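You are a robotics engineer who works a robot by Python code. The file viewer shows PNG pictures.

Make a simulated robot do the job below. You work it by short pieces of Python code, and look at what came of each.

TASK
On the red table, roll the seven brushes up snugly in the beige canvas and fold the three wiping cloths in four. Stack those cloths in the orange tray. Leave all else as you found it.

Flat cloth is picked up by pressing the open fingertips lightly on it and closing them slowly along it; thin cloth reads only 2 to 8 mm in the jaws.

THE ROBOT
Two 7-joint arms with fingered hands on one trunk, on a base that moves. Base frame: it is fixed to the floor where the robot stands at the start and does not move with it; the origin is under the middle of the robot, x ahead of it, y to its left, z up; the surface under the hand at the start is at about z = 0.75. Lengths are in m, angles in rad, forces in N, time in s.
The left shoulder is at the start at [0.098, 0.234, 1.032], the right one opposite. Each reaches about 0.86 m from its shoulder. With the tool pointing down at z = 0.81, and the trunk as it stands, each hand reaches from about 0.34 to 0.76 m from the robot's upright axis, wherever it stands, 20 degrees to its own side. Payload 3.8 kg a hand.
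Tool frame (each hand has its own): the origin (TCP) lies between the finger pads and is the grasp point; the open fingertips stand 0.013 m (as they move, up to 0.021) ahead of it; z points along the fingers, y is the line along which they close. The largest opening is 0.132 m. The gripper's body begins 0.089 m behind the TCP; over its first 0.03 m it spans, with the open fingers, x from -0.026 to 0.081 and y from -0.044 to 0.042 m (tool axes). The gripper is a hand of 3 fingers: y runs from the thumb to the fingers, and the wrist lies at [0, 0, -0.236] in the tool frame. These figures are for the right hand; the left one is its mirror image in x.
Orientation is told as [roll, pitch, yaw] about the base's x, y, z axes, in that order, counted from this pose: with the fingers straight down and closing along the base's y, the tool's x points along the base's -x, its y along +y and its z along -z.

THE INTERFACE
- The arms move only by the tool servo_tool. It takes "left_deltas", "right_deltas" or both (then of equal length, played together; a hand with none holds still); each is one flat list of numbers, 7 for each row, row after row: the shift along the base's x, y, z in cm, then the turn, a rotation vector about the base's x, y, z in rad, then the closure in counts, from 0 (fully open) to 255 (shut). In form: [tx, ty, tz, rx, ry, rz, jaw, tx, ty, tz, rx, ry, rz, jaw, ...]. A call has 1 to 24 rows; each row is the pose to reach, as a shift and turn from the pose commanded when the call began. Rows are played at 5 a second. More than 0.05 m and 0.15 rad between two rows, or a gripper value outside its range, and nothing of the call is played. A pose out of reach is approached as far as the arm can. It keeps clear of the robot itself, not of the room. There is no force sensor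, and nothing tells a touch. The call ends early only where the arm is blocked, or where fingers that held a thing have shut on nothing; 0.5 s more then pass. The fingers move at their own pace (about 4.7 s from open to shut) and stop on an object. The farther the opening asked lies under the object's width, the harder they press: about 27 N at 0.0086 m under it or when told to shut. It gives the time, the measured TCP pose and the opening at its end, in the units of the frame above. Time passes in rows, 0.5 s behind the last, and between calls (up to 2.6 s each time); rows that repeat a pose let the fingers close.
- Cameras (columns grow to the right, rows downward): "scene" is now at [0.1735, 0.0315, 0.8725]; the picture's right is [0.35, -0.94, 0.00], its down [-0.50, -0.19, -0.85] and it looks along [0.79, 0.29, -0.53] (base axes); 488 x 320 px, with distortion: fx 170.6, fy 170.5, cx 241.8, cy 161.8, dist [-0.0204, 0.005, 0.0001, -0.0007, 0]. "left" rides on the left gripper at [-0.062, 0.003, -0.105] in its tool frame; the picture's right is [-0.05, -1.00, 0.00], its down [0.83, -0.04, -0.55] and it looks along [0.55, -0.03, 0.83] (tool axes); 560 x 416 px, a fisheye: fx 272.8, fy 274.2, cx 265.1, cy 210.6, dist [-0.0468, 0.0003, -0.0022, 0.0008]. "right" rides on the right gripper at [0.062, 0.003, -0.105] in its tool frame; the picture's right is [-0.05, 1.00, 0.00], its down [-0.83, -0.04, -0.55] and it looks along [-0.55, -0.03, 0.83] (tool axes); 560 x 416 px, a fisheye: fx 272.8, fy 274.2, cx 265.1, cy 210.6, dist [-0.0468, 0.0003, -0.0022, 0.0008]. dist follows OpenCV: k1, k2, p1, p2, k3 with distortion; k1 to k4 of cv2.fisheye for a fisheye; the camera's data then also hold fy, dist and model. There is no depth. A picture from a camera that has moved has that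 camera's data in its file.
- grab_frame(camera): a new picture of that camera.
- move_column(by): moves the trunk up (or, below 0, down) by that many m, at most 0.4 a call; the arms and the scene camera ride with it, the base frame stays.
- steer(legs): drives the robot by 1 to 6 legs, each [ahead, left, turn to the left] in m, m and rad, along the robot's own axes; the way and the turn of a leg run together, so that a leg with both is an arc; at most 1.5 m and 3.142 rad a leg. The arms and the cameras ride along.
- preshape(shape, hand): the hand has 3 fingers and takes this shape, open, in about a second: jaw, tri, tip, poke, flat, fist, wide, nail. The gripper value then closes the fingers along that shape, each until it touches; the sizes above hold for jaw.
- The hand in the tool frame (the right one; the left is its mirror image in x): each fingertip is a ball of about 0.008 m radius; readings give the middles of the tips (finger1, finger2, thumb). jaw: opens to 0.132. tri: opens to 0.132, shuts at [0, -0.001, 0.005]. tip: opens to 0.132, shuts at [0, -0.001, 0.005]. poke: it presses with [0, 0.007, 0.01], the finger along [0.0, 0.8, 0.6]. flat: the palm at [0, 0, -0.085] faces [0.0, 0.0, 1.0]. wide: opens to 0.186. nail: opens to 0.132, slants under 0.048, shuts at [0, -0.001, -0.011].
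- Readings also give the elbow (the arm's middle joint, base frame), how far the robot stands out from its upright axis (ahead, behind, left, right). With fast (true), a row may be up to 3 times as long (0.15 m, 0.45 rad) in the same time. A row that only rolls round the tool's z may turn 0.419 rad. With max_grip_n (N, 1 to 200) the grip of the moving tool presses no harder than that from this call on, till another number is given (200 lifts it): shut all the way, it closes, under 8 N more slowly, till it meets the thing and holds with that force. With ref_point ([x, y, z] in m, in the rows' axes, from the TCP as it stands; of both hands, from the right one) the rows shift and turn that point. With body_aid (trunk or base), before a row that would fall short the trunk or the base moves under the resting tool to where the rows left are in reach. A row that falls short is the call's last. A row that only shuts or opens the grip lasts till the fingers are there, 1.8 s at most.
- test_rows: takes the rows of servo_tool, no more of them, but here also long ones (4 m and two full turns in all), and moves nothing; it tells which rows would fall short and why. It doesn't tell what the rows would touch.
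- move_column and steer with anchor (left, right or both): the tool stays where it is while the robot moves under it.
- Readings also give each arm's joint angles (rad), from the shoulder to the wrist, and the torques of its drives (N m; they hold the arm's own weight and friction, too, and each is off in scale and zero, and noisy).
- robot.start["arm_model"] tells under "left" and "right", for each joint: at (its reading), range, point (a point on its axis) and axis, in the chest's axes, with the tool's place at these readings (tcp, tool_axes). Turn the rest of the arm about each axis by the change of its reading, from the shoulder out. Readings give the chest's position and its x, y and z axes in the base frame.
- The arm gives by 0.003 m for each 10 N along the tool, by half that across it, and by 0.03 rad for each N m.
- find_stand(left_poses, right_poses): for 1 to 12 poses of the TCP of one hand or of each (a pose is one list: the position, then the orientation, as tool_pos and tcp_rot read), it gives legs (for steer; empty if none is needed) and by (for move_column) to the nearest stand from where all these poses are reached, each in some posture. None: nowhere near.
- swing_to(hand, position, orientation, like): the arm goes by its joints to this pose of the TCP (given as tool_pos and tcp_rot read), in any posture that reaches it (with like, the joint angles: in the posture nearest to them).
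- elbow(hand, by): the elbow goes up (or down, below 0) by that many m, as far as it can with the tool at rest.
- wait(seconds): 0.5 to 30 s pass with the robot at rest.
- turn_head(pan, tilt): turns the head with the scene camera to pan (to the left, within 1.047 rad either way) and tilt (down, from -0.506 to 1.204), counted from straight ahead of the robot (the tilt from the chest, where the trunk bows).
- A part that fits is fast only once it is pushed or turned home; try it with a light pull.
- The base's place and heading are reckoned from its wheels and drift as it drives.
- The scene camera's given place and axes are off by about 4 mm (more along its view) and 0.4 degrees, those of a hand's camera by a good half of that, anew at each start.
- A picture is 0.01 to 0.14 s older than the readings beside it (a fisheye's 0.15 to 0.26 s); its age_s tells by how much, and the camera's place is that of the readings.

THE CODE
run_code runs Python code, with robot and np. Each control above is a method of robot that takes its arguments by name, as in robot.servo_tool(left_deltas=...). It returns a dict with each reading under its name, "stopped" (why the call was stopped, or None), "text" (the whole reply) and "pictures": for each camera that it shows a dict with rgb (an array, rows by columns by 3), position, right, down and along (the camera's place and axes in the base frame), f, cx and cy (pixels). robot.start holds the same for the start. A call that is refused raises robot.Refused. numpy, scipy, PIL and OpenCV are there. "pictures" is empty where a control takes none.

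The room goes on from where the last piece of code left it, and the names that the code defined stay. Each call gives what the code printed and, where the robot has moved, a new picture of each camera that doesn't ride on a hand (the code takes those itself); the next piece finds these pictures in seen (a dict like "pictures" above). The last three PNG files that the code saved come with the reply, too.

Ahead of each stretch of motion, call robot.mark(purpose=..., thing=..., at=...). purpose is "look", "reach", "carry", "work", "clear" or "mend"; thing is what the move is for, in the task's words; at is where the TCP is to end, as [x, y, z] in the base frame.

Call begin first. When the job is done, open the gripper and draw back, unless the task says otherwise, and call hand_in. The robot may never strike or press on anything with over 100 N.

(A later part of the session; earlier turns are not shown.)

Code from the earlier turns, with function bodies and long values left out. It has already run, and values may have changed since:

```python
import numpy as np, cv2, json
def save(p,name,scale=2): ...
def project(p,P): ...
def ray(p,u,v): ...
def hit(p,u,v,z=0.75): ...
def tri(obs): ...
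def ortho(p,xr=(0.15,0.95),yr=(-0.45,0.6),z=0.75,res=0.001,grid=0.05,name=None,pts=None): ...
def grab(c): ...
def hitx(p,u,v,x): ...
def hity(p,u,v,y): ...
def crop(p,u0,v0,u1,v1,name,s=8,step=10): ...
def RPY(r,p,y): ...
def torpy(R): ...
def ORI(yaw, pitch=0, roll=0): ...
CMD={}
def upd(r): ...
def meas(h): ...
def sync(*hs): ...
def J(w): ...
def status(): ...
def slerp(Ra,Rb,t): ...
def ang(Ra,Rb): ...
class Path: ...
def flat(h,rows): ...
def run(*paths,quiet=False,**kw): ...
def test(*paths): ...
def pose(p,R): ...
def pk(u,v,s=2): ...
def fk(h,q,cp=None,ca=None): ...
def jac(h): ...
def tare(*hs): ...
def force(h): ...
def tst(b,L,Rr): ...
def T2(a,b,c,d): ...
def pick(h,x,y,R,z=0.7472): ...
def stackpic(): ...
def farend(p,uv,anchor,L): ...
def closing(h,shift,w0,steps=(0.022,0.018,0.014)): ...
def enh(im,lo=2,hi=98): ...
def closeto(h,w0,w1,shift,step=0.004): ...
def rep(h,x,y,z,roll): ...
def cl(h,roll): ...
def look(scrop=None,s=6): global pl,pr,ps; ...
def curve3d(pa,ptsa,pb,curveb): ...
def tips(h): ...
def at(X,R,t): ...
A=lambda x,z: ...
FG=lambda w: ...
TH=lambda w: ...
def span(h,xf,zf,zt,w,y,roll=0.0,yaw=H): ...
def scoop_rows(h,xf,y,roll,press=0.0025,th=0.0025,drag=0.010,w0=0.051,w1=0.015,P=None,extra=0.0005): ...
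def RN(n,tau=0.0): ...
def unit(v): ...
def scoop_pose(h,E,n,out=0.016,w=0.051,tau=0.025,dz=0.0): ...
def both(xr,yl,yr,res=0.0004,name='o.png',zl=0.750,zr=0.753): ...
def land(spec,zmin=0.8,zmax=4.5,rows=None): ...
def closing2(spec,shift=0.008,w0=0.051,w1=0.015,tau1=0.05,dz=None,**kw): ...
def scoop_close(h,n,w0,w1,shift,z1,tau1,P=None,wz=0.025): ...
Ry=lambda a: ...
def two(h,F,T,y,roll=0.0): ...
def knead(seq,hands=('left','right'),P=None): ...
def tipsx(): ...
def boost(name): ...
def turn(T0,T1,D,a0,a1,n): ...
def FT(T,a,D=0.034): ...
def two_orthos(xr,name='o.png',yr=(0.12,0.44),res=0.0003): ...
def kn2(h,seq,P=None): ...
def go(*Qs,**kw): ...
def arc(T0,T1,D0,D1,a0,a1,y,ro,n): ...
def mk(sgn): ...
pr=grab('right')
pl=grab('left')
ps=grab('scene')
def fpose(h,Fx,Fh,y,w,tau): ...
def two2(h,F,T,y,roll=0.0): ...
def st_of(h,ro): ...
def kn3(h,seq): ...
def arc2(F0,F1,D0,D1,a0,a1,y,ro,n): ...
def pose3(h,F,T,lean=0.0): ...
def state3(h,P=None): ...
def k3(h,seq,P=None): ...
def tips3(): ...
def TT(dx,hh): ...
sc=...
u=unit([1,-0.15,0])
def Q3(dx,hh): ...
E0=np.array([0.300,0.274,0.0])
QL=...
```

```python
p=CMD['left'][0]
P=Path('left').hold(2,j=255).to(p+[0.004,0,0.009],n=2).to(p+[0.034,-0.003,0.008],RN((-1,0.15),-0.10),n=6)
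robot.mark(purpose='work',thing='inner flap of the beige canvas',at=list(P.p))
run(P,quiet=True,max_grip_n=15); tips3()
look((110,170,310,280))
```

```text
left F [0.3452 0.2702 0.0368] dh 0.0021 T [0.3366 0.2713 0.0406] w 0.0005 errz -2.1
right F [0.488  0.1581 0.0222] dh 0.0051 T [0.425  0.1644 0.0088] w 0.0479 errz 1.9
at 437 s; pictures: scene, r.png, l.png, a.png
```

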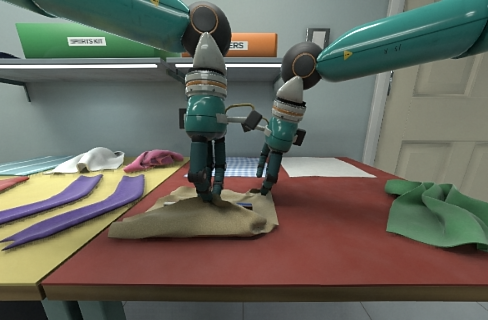

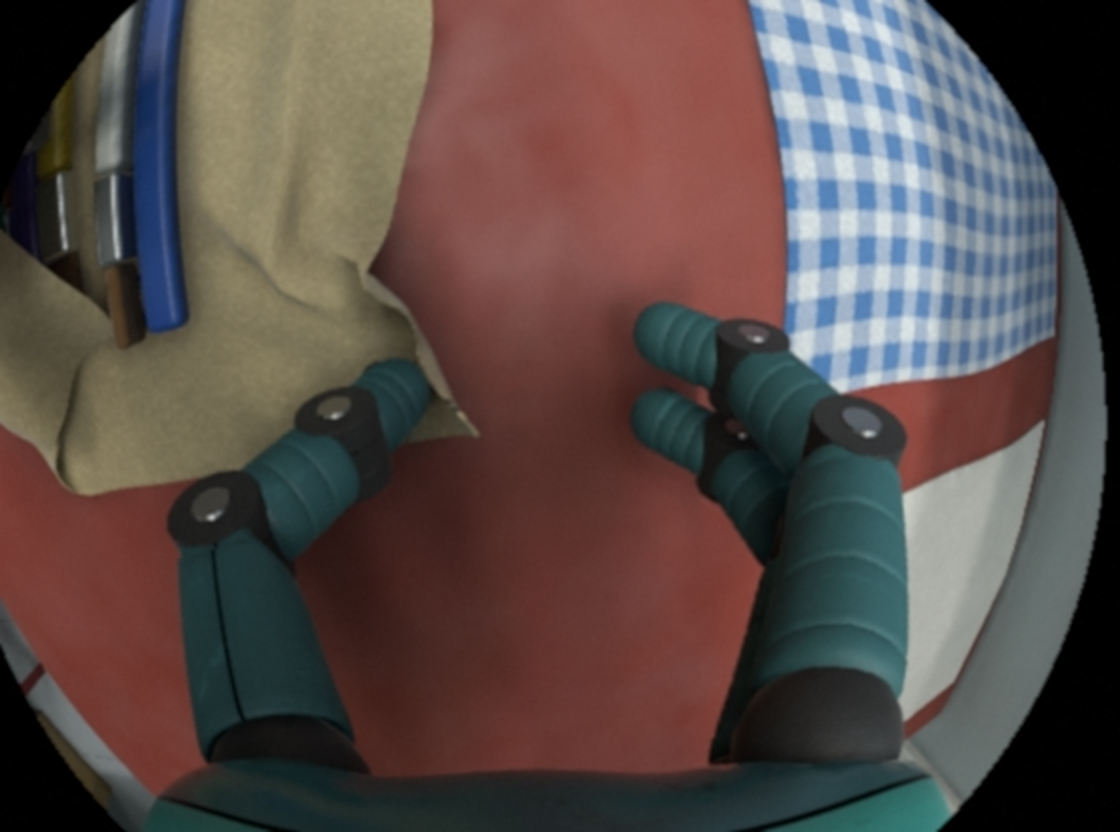

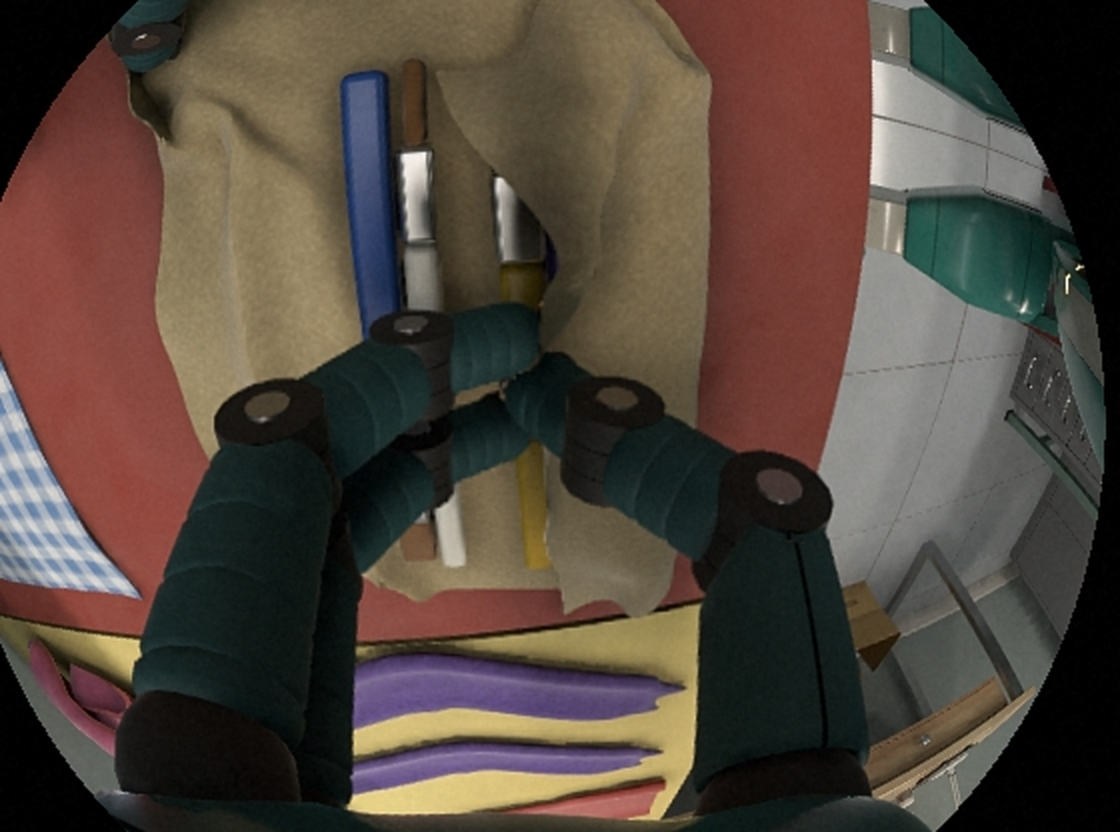

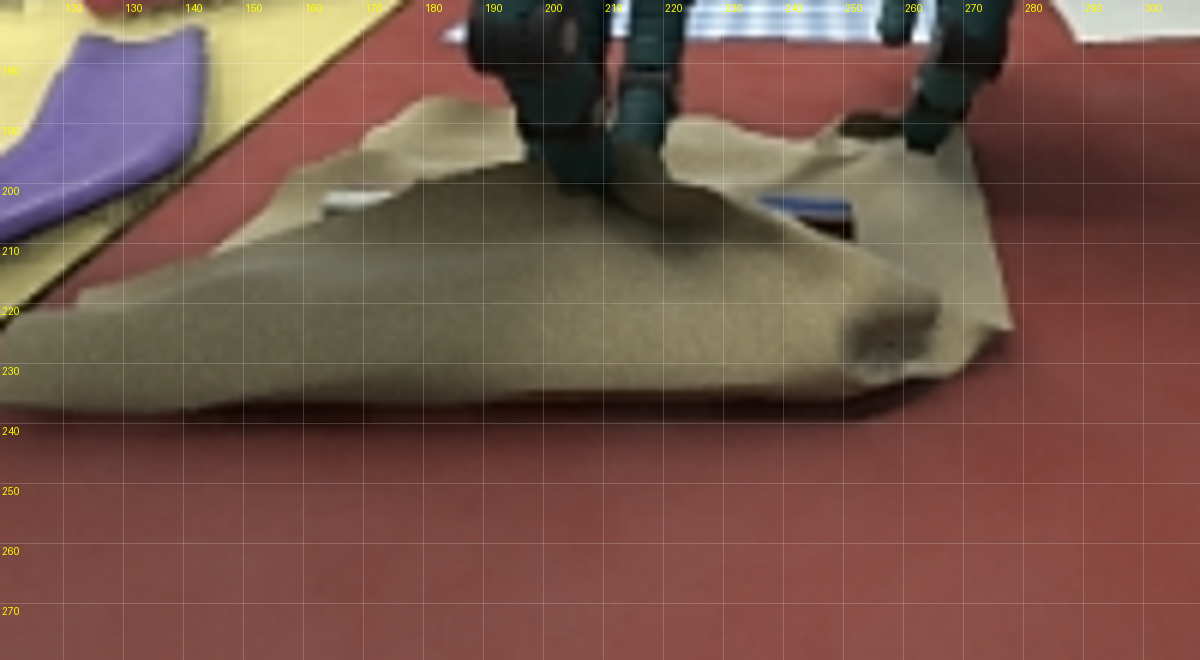

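```python
ortho(pl,xr=(0.27,0.46),yr=(0.15,0.42),z=0.757,res=0.00027,grid=0.02,name='b.png',pts=list(tips('left')))
ortho(pr,xr=(0.29,0.47),yr=(0.12,0.30),z=0.760,res=0.00027,grid=0.02,name='c.png',pts=list(tips('right')))
status()
```

```text
left pos [0.3408 0.2706 0.7886] err [-0.3  0.6 -2.1] z [-0.1   0.01 -1.  ] y [ 0.98 -0.15 -0.1 ] w 0.0005 q [ 2.19  0.9  -1.61  1.91 -1.35  1.32 -1.86] elb [0.301, 0.5501, 1.1]
right pos [0.4564 0.1603 0.7705] err [0.6 1.3 1.9] z [ 0.23  0.2  -0.95] y [ 0.97 -0.1   0.21] w 0.0479 q [ 1.97  0.99 -1.46  1.83 -1.74  1.13 -1.72] elb [0.2908, -0.1609, 1.0491]
t 437.3 base [-0.0994, 0.2149, 0.002] chest [-0.048, 0.2153, 1.0334] stopped None
at 437 s; pictures: b.png, c.png
```

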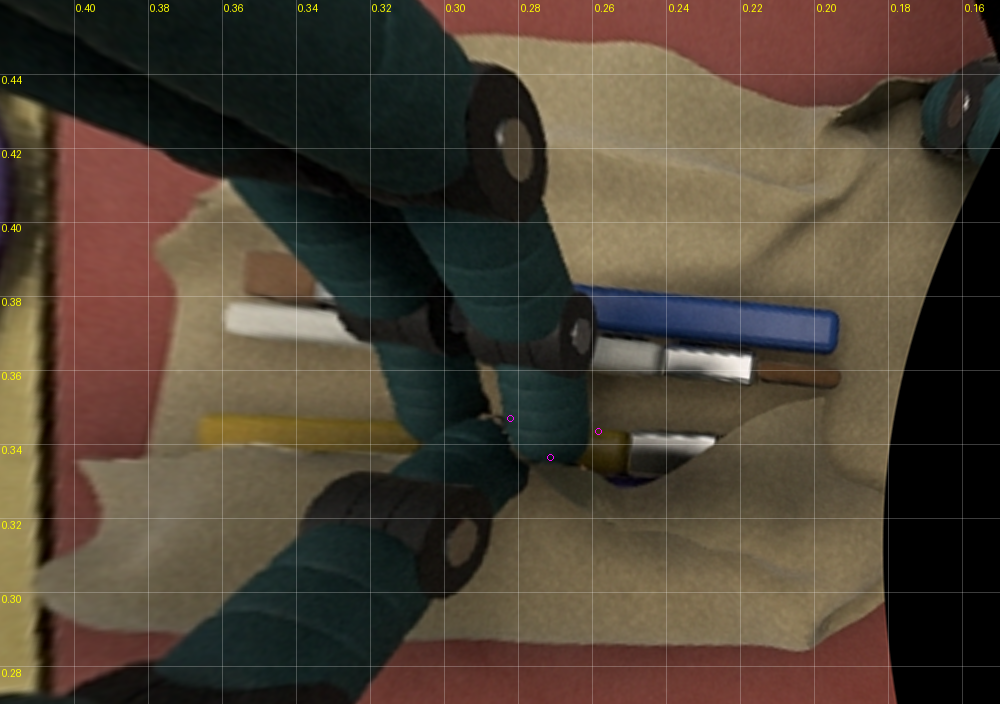

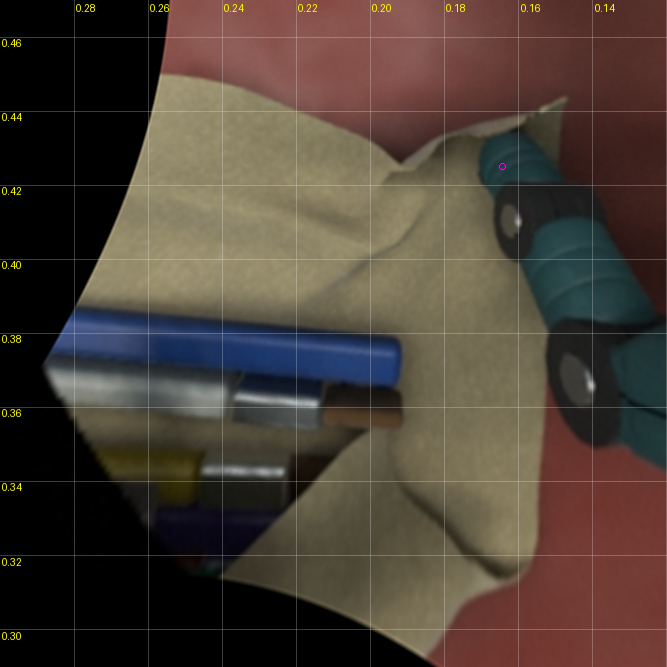

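```python
P=Path('left').to((0.404,0.270,0.7655),RN((-1,0.10),-0.22),n=12,via=[(0.395,0.270,0.790)])
r=test(P)
if 'every row' in r['text']:
    robot.mark(purpose='mend',thing='blue and white brushes under the inner flap',at=list(P.p))
    run(P,quiet=True,max_grip_n=20); tips3()
    look((110,170,310,280))
```

```text
every row is in reach
left fingertips at the last pose, as now bent (base frame): [[0.406, 0.258, 0.76], [0.409, 0.282, 0.759], [0.4, 0.271, 0.763]]
left F [0.4073 0.2699 0.012 ] dh 0.0018 T [0.3985 0.2707 0.016 ] w 0.0 errz -1.3
right F [0.4886 0.1577 0.0221] dh 0.0051 T [0.4256 0.1642 0.0093] w 0.0473 errz 2.1
at 440 s; pictures: scene, r.png, l.png, a.png
```

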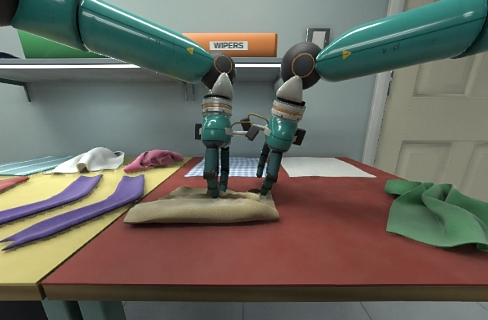

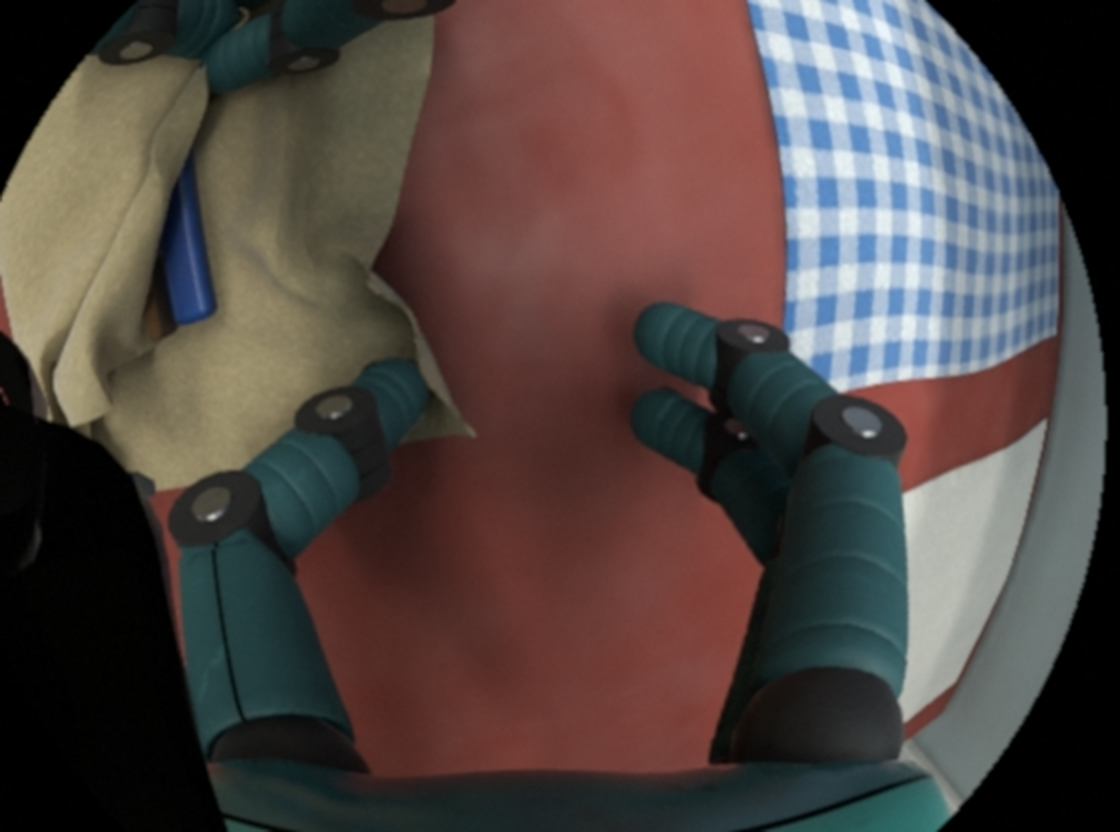

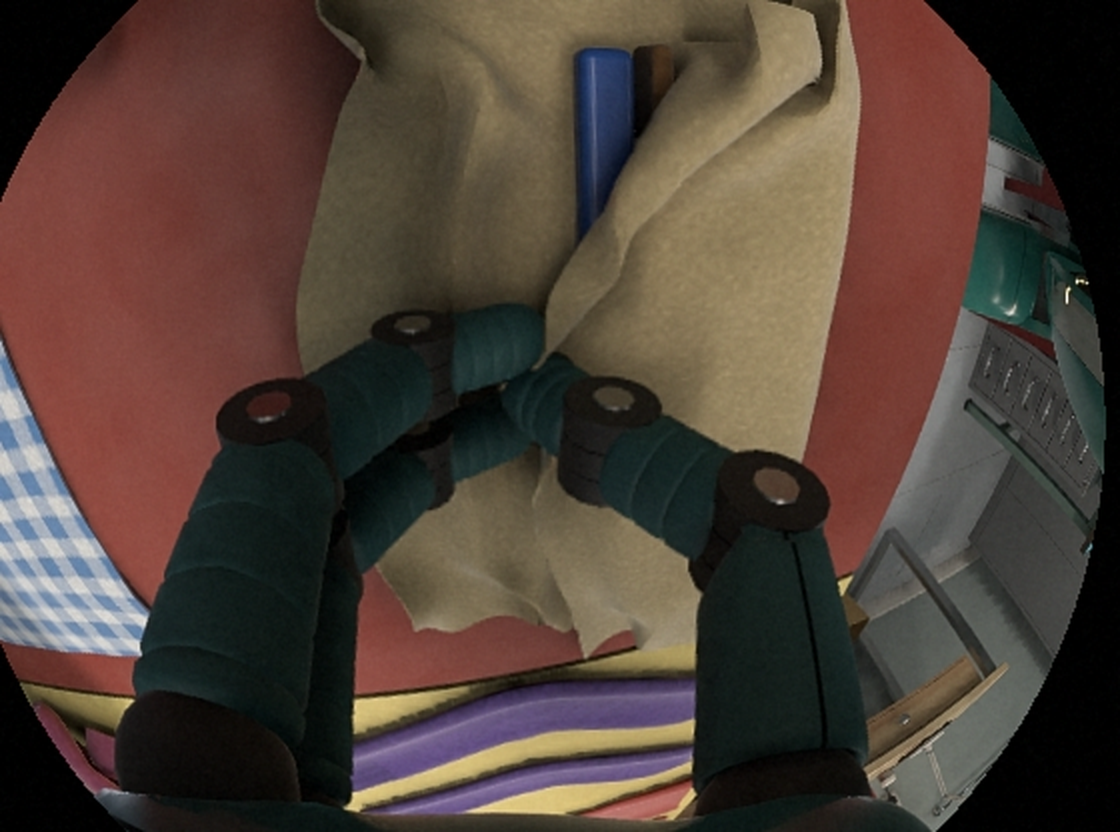

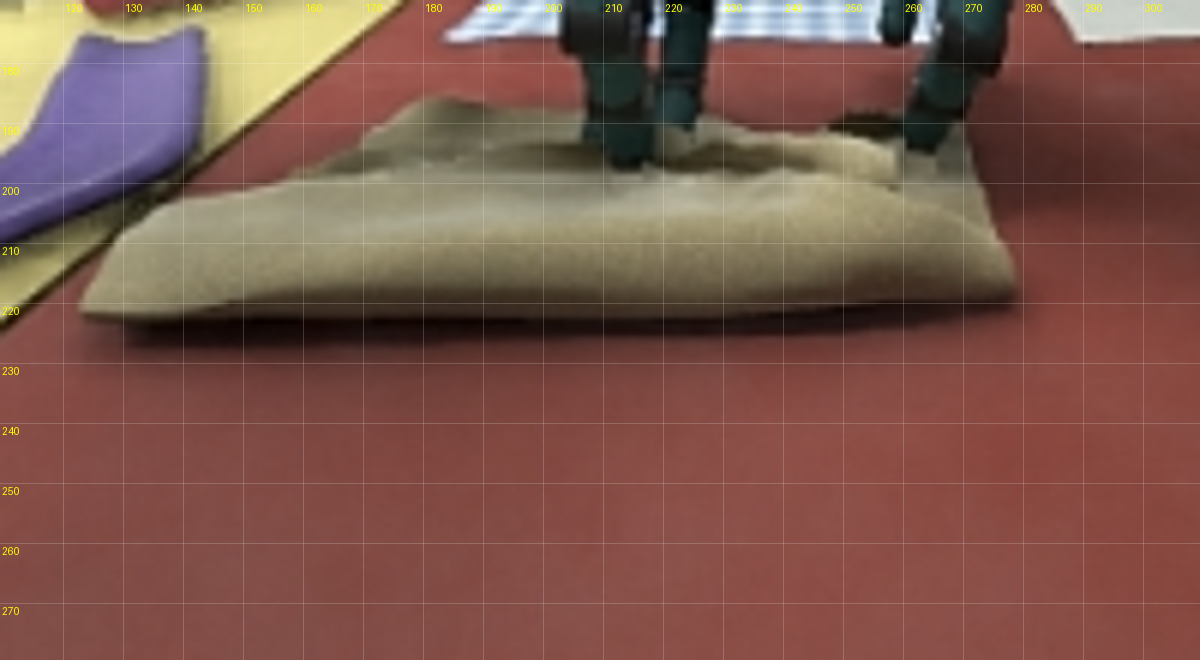

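```python
P=Path('left').to((0.400,0.270,0.7645),RN((-1,0.10),-0.24),n=1).to((0.368,0.274,0.7645),n=9)
robot.mark(purpose='work',thing='beige canvas with the seven brushes',at=list(P.p))
run(P,quiet=True,max_grip_n=20); tips3()
look((110,170,310,280))
```

```text
left F [0.3712 0.2748 0.0121] dh 0.0025 T [0.3636 0.2757 0.0161] w 0.0 errz -0.3
right F [0.4878 0.158  0.0221] dh 0.0051 T [0.4248 0.1643 0.0087] w 0.0475 errz 1.8
at 443 s; pictures: scene, r.png, l.png, a.png
```

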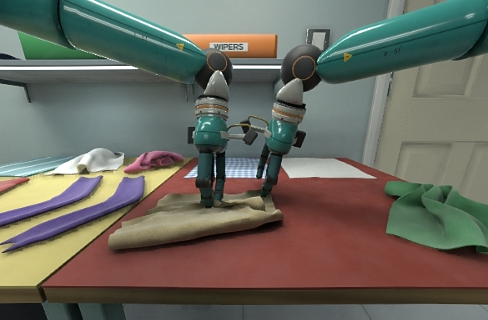

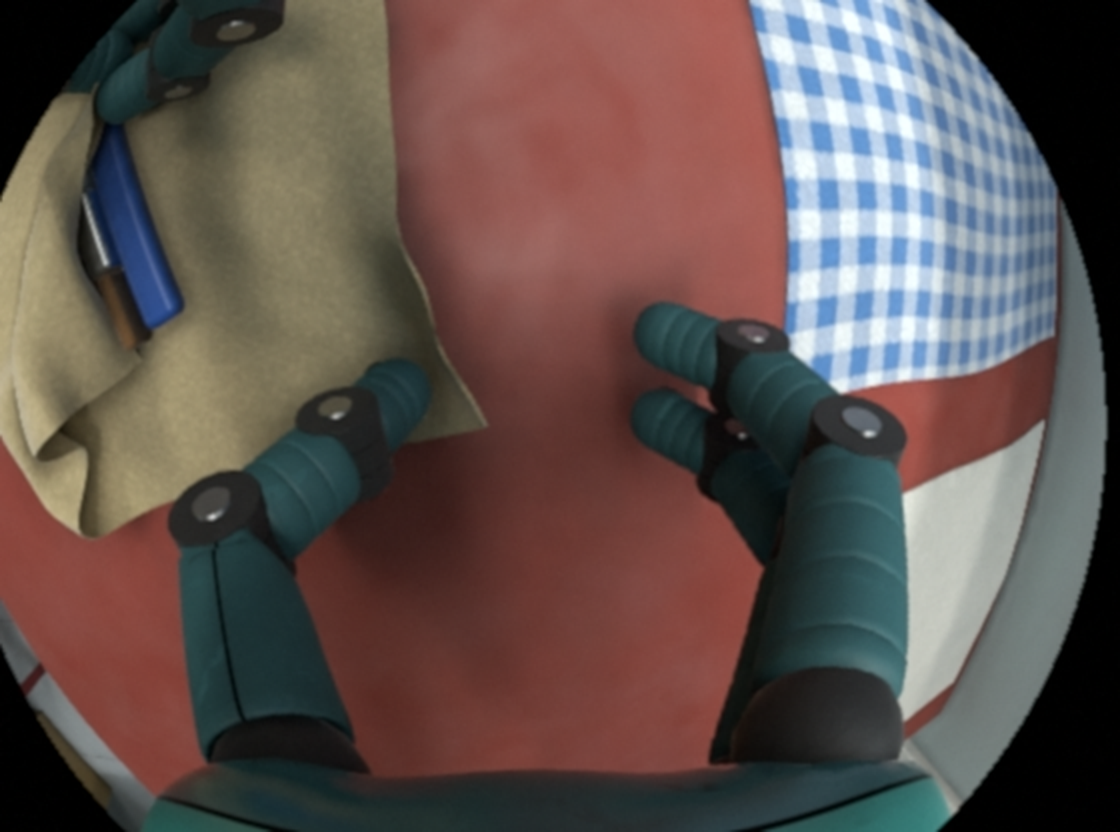

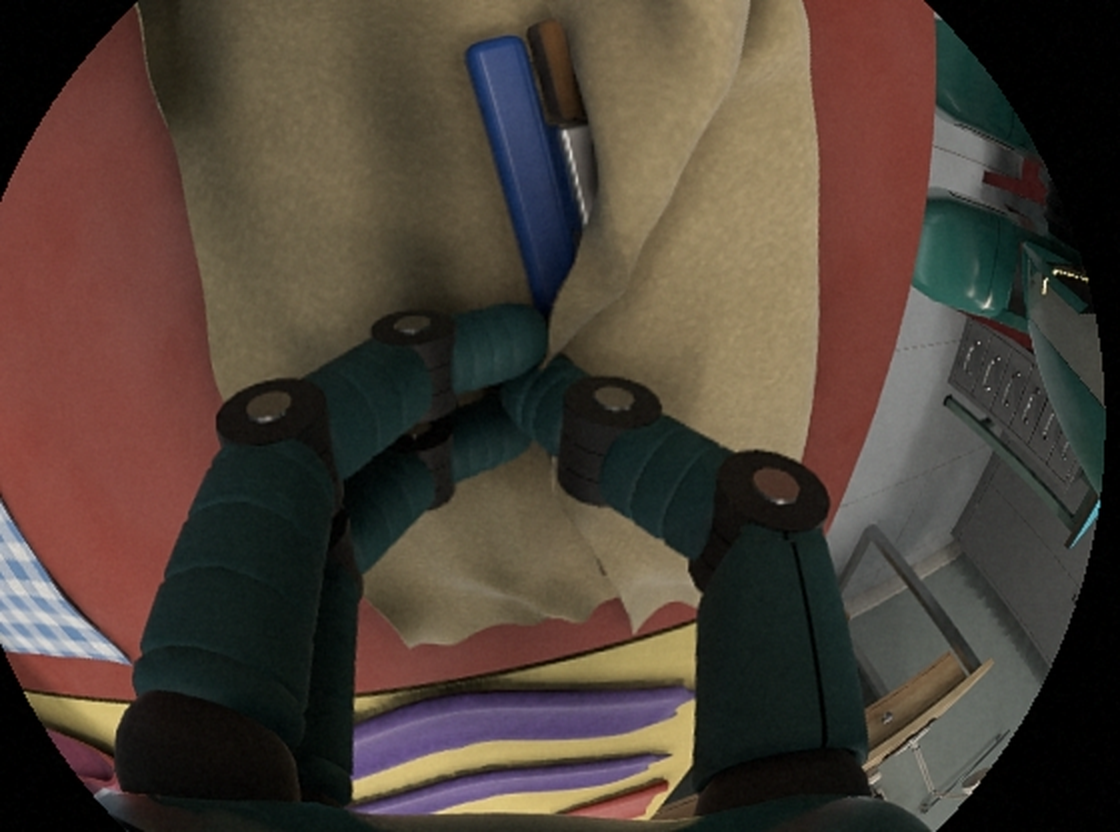

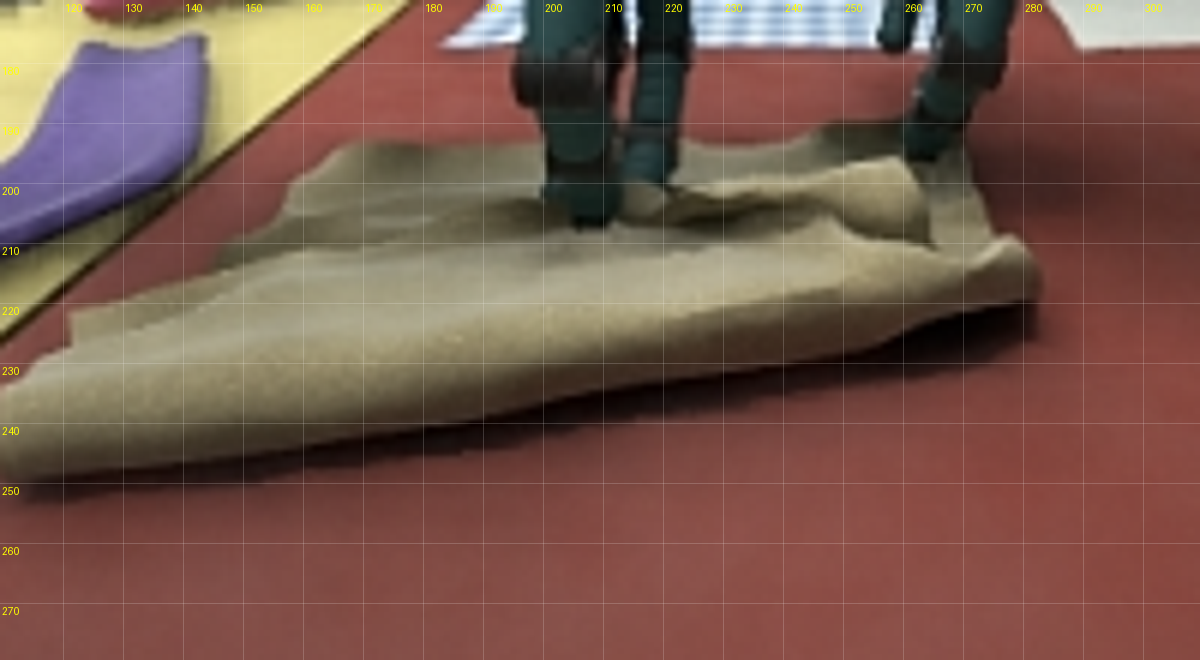

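```python
ortho(pl,xr=(0.25,0.46),yr=(0.15,0.42),z=0.757,res=0.00027,grid=0.02,name='b.png',pts=list(tips('left')))
ortho(ps,xr=(0.23,0.46),yr=(0.12,0.44),z=0.755,res=0.00035,grid=0.02,name='c.png')
```

```text
at 443 s; pictures: b.png, c.png
```

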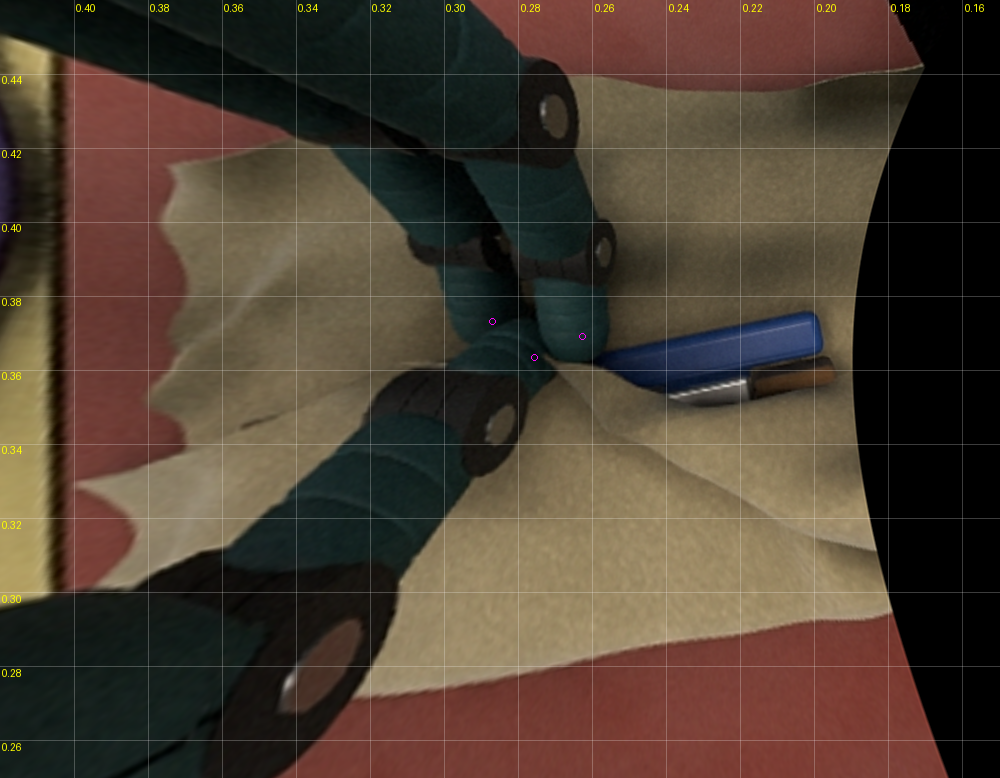

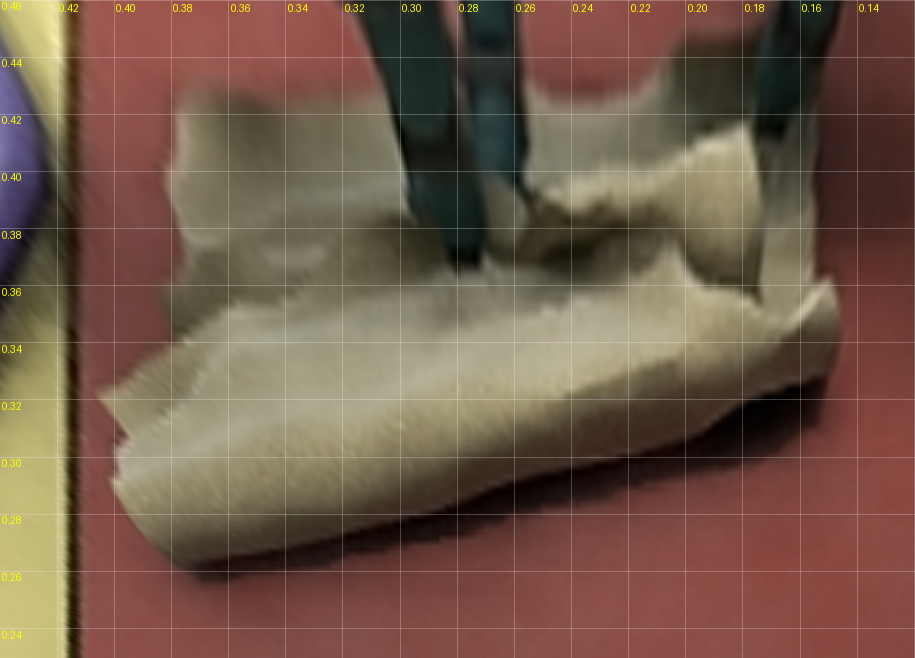

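```python
QL=k3('left',[((0.384,0.276,0.0150),(0.357,0.2765,0.022),-0.02,3),((0.392,0.283,0.036),(0.345,0.278,0.042),-0.02,4),((0.380,0.287,0.036),(0.272,0.265,0.040),-0.02,11),((0.378,0.2865,0.0145),(0.272,0.265,0.0140),-0.02,3)])
QR=k3('right',[((0.485,0.157,0.034),(0.422,0.163,0.024),0.22,2),((0.478,0.150,0.045),(0.415,0.150,0.038),0.22,3)])
r=test(QL,QR)
if 'every row' in r['text']:
    robot.mark(purpose='mend',thing='seven brushes in the beige canvas',at=list(QL.p))
    run(QL,QR,quiet=True,max_grip_n=6); tips3()
    look((110,170,310,280))
```

```text
every row is in reach
left fingertips at the last pose, as now bent (base frame): [[0.331, 0.265, 0.762], [0.328, 0.289, 0.76], [0.322, 0.275, 0.762]]
right fingertips at the last pose, as now bent (base frame): [[0.479, 0.161, 0.796], [0.48, 0.138, 0.791], [0.415, 0.15, 0.786]]
left F [0.3788 0.2868 0.0115] dh 0.0006 T [0.2727 0.2655 0.0115] w 0.0925 errz -2.5
right F [0.4794 0.1495 0.0426] dh 0.0052 T [0.4153 0.1499 0.0344] w 0.0475 errz -3.2
at 447 s; pictures: scene, r.png, l.png, a.png
```

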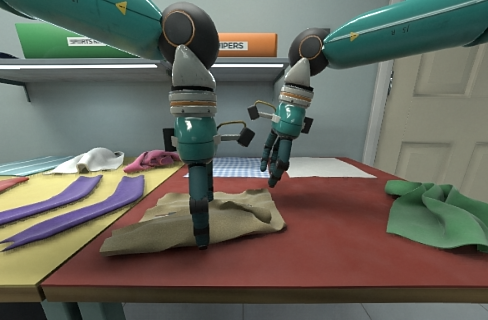

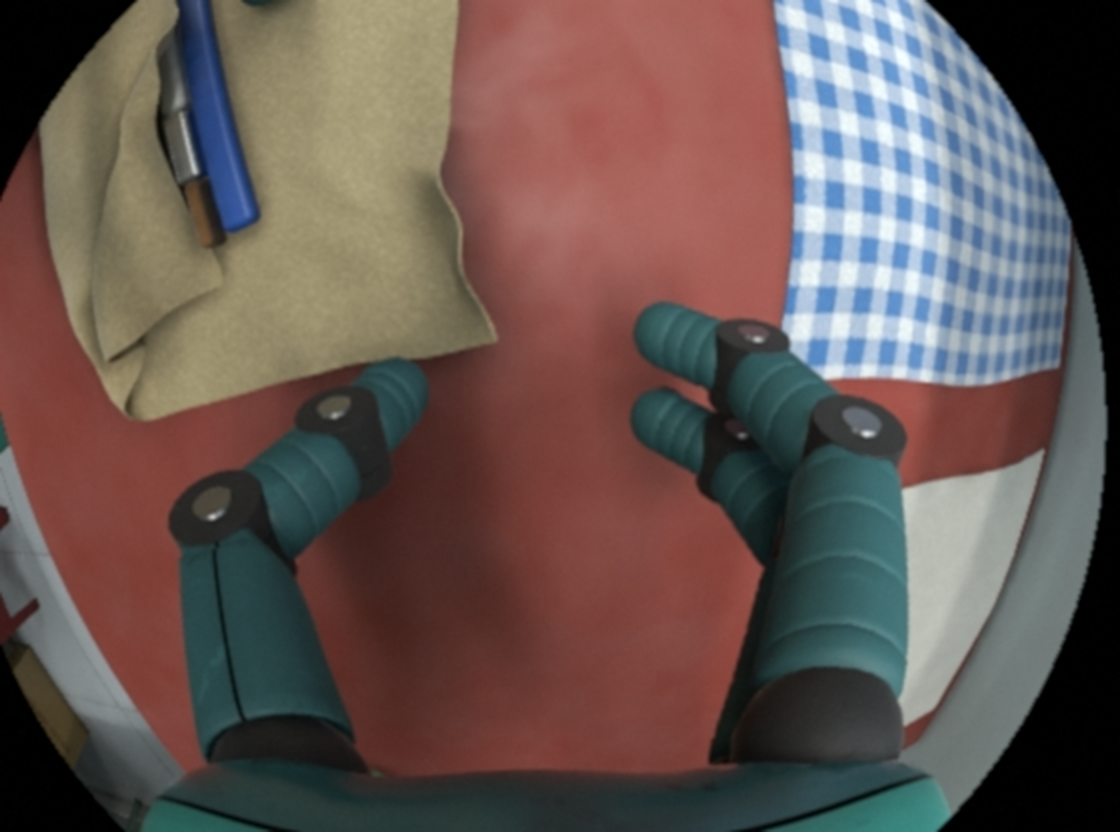

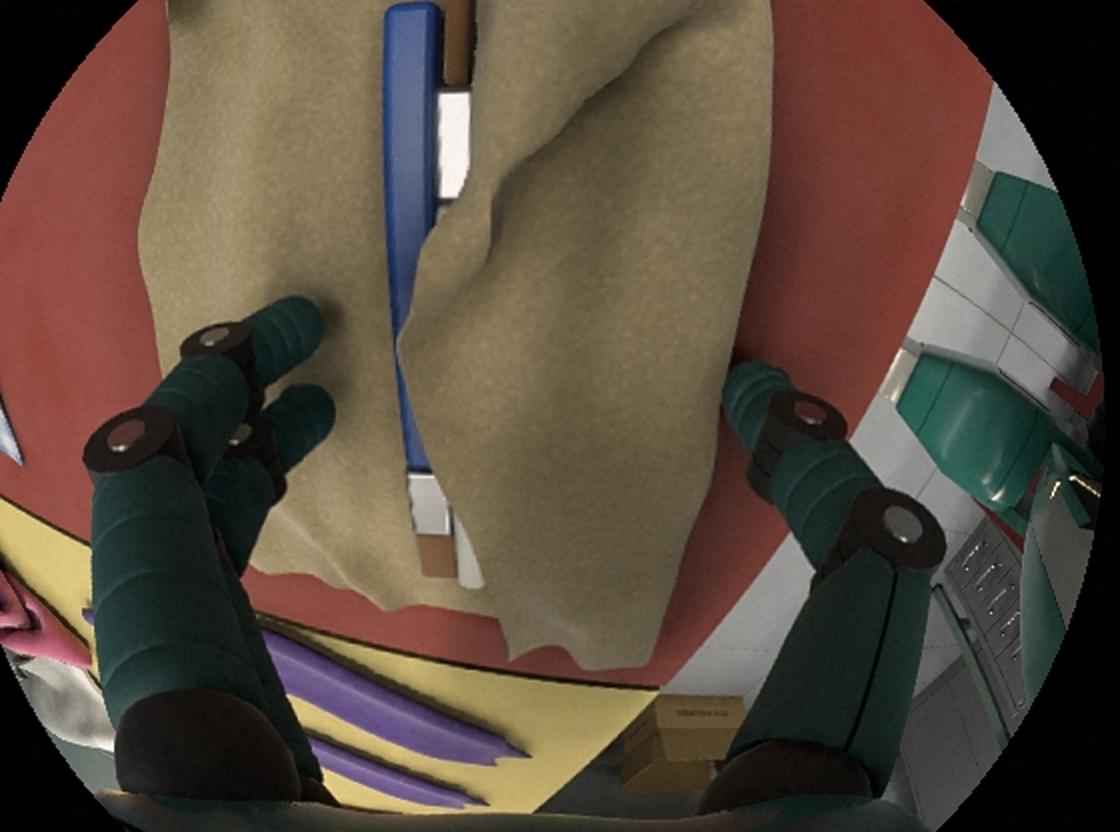

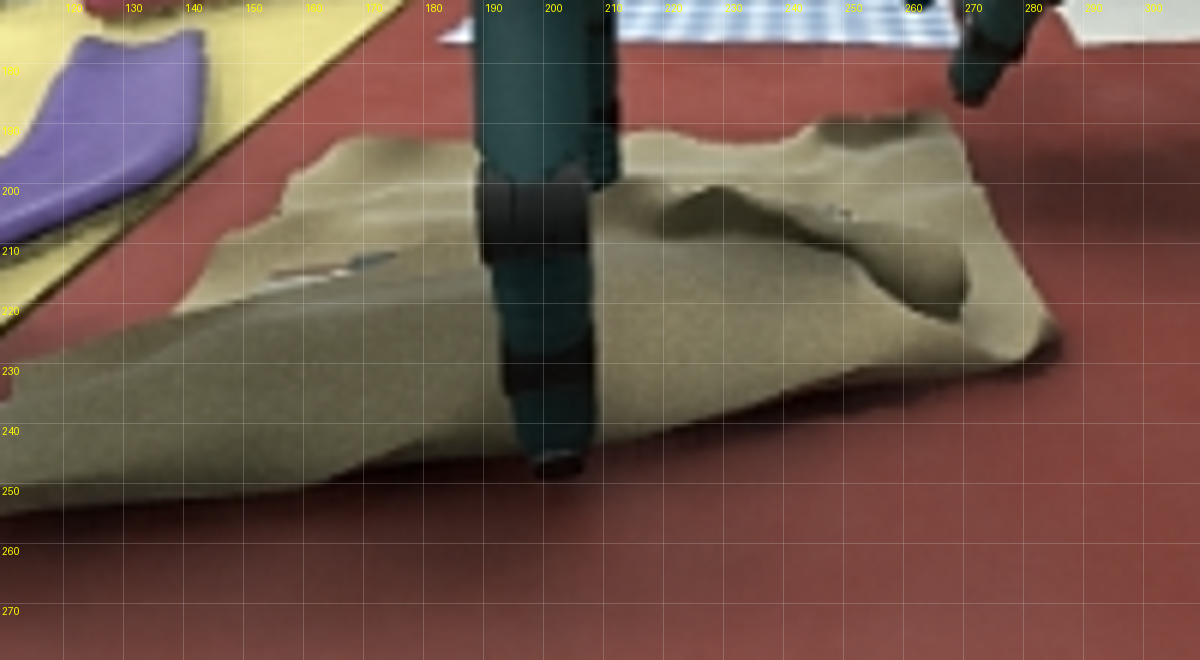

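```python
QL=k3('left',[((0.366,0.284,0.0135),(0.278,0.2662,0.0140),-0.02,4),((0.333,0.2773,0.0130),(0.280,0.2666,0.0140),-0.02,12)])
robot.mark(purpose='work',thing='seven brushes',at=list(QL.p))
run(QL,quiet=True,max_grip_n=7); tips3()
look((110,170,310,280))
```

```text
left F [0.3558 0.2824 0.0142] dh 0.0006 T [0.2778 0.2664 0.0131] w 0.0635 errz -0.4
right F [0.4793 0.1495 0.0427] dh 0.0052 T [0.4152 0.1499 0.0345] w 0.0475 errz -3.1
at 451 s; pictures: scene, r.png, l.png, a.png
```

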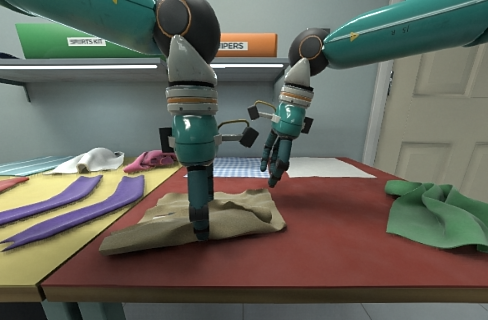

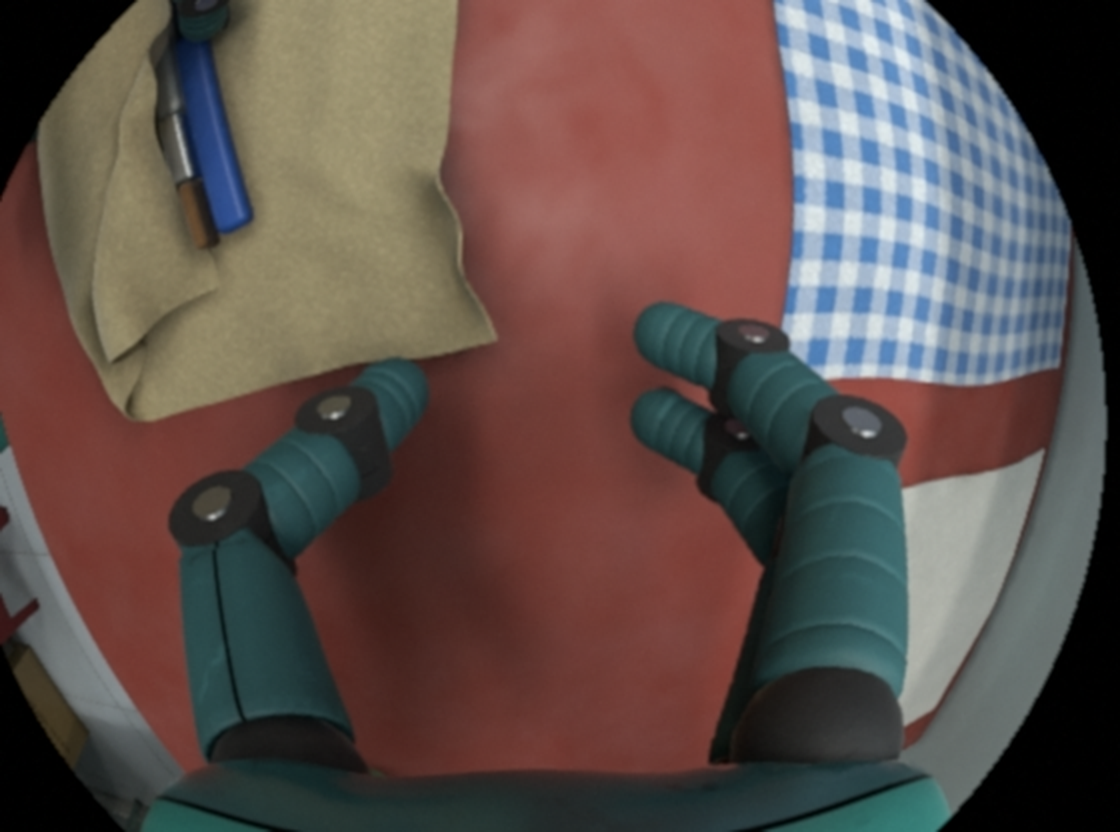

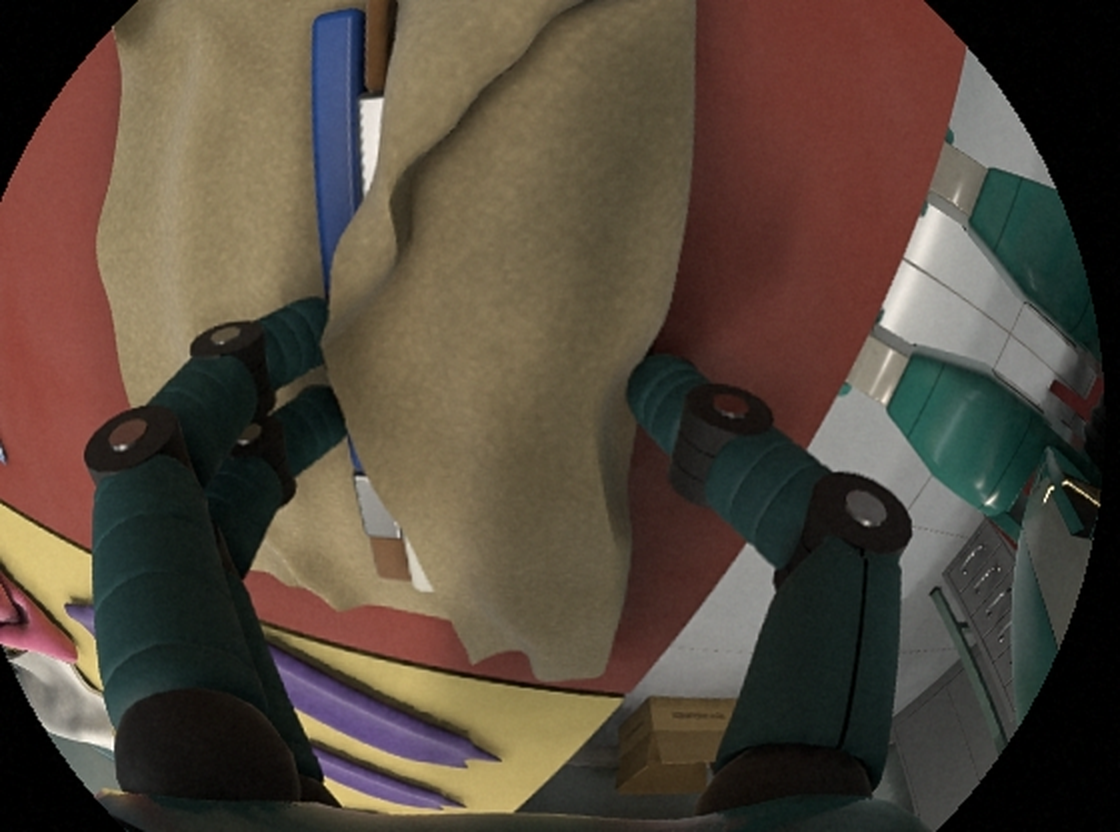

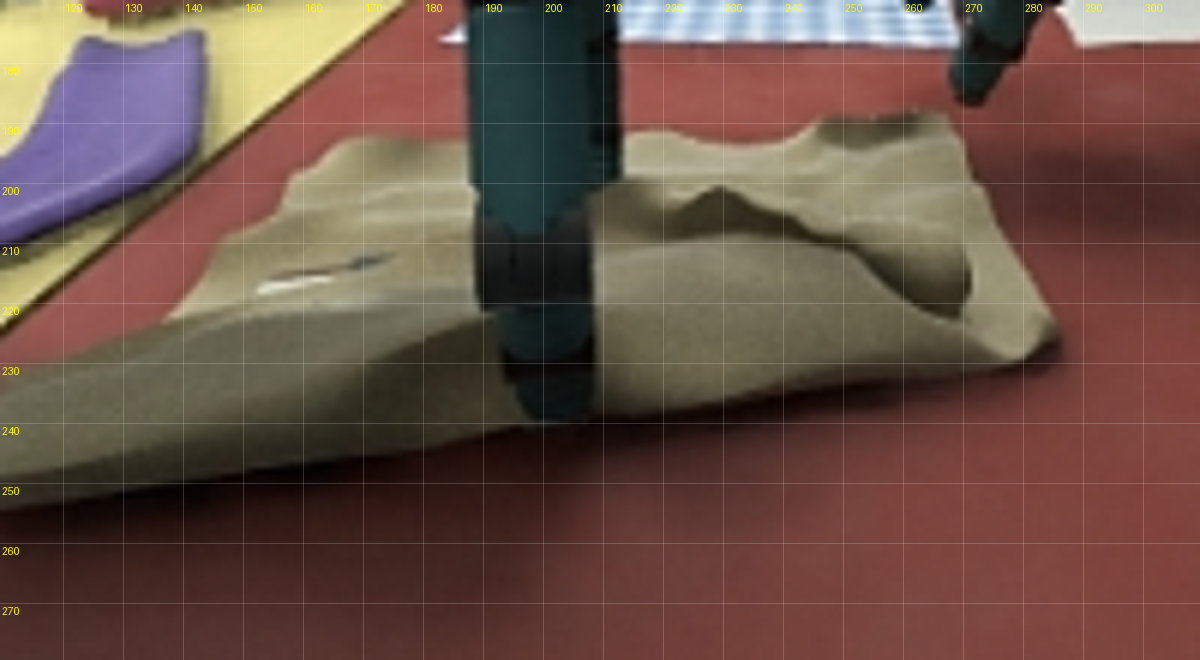

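```python
QL=k3('left',[((0.333,0.2773,0.0125),(0.281,0.2668,0.0160),-0.02,2),((0.334,0.2775,0.0145),(0.285,0.2676,0.0260),-0.02,6)])
QL.hold(3)
robot.mark(purpose='work',thing='seven brushes',at=list(QL.p))
run(QL,quiet=True,max_grip_n=8); tips3()
look((110,170,310,280))
```

```text
left F [0.3312 0.2768 0.0142] dh 0.0013 T [0.2809 0.2667 0.0251] w 0.034 errz -1.3
right F [0.4794 0.1495 0.0427] dh 0.0052 T [0.4153 0.1499 0.0345] w 0.0475 errz -3.1
at 454 s; pictures: scene, r.png, l.png, a.png
```

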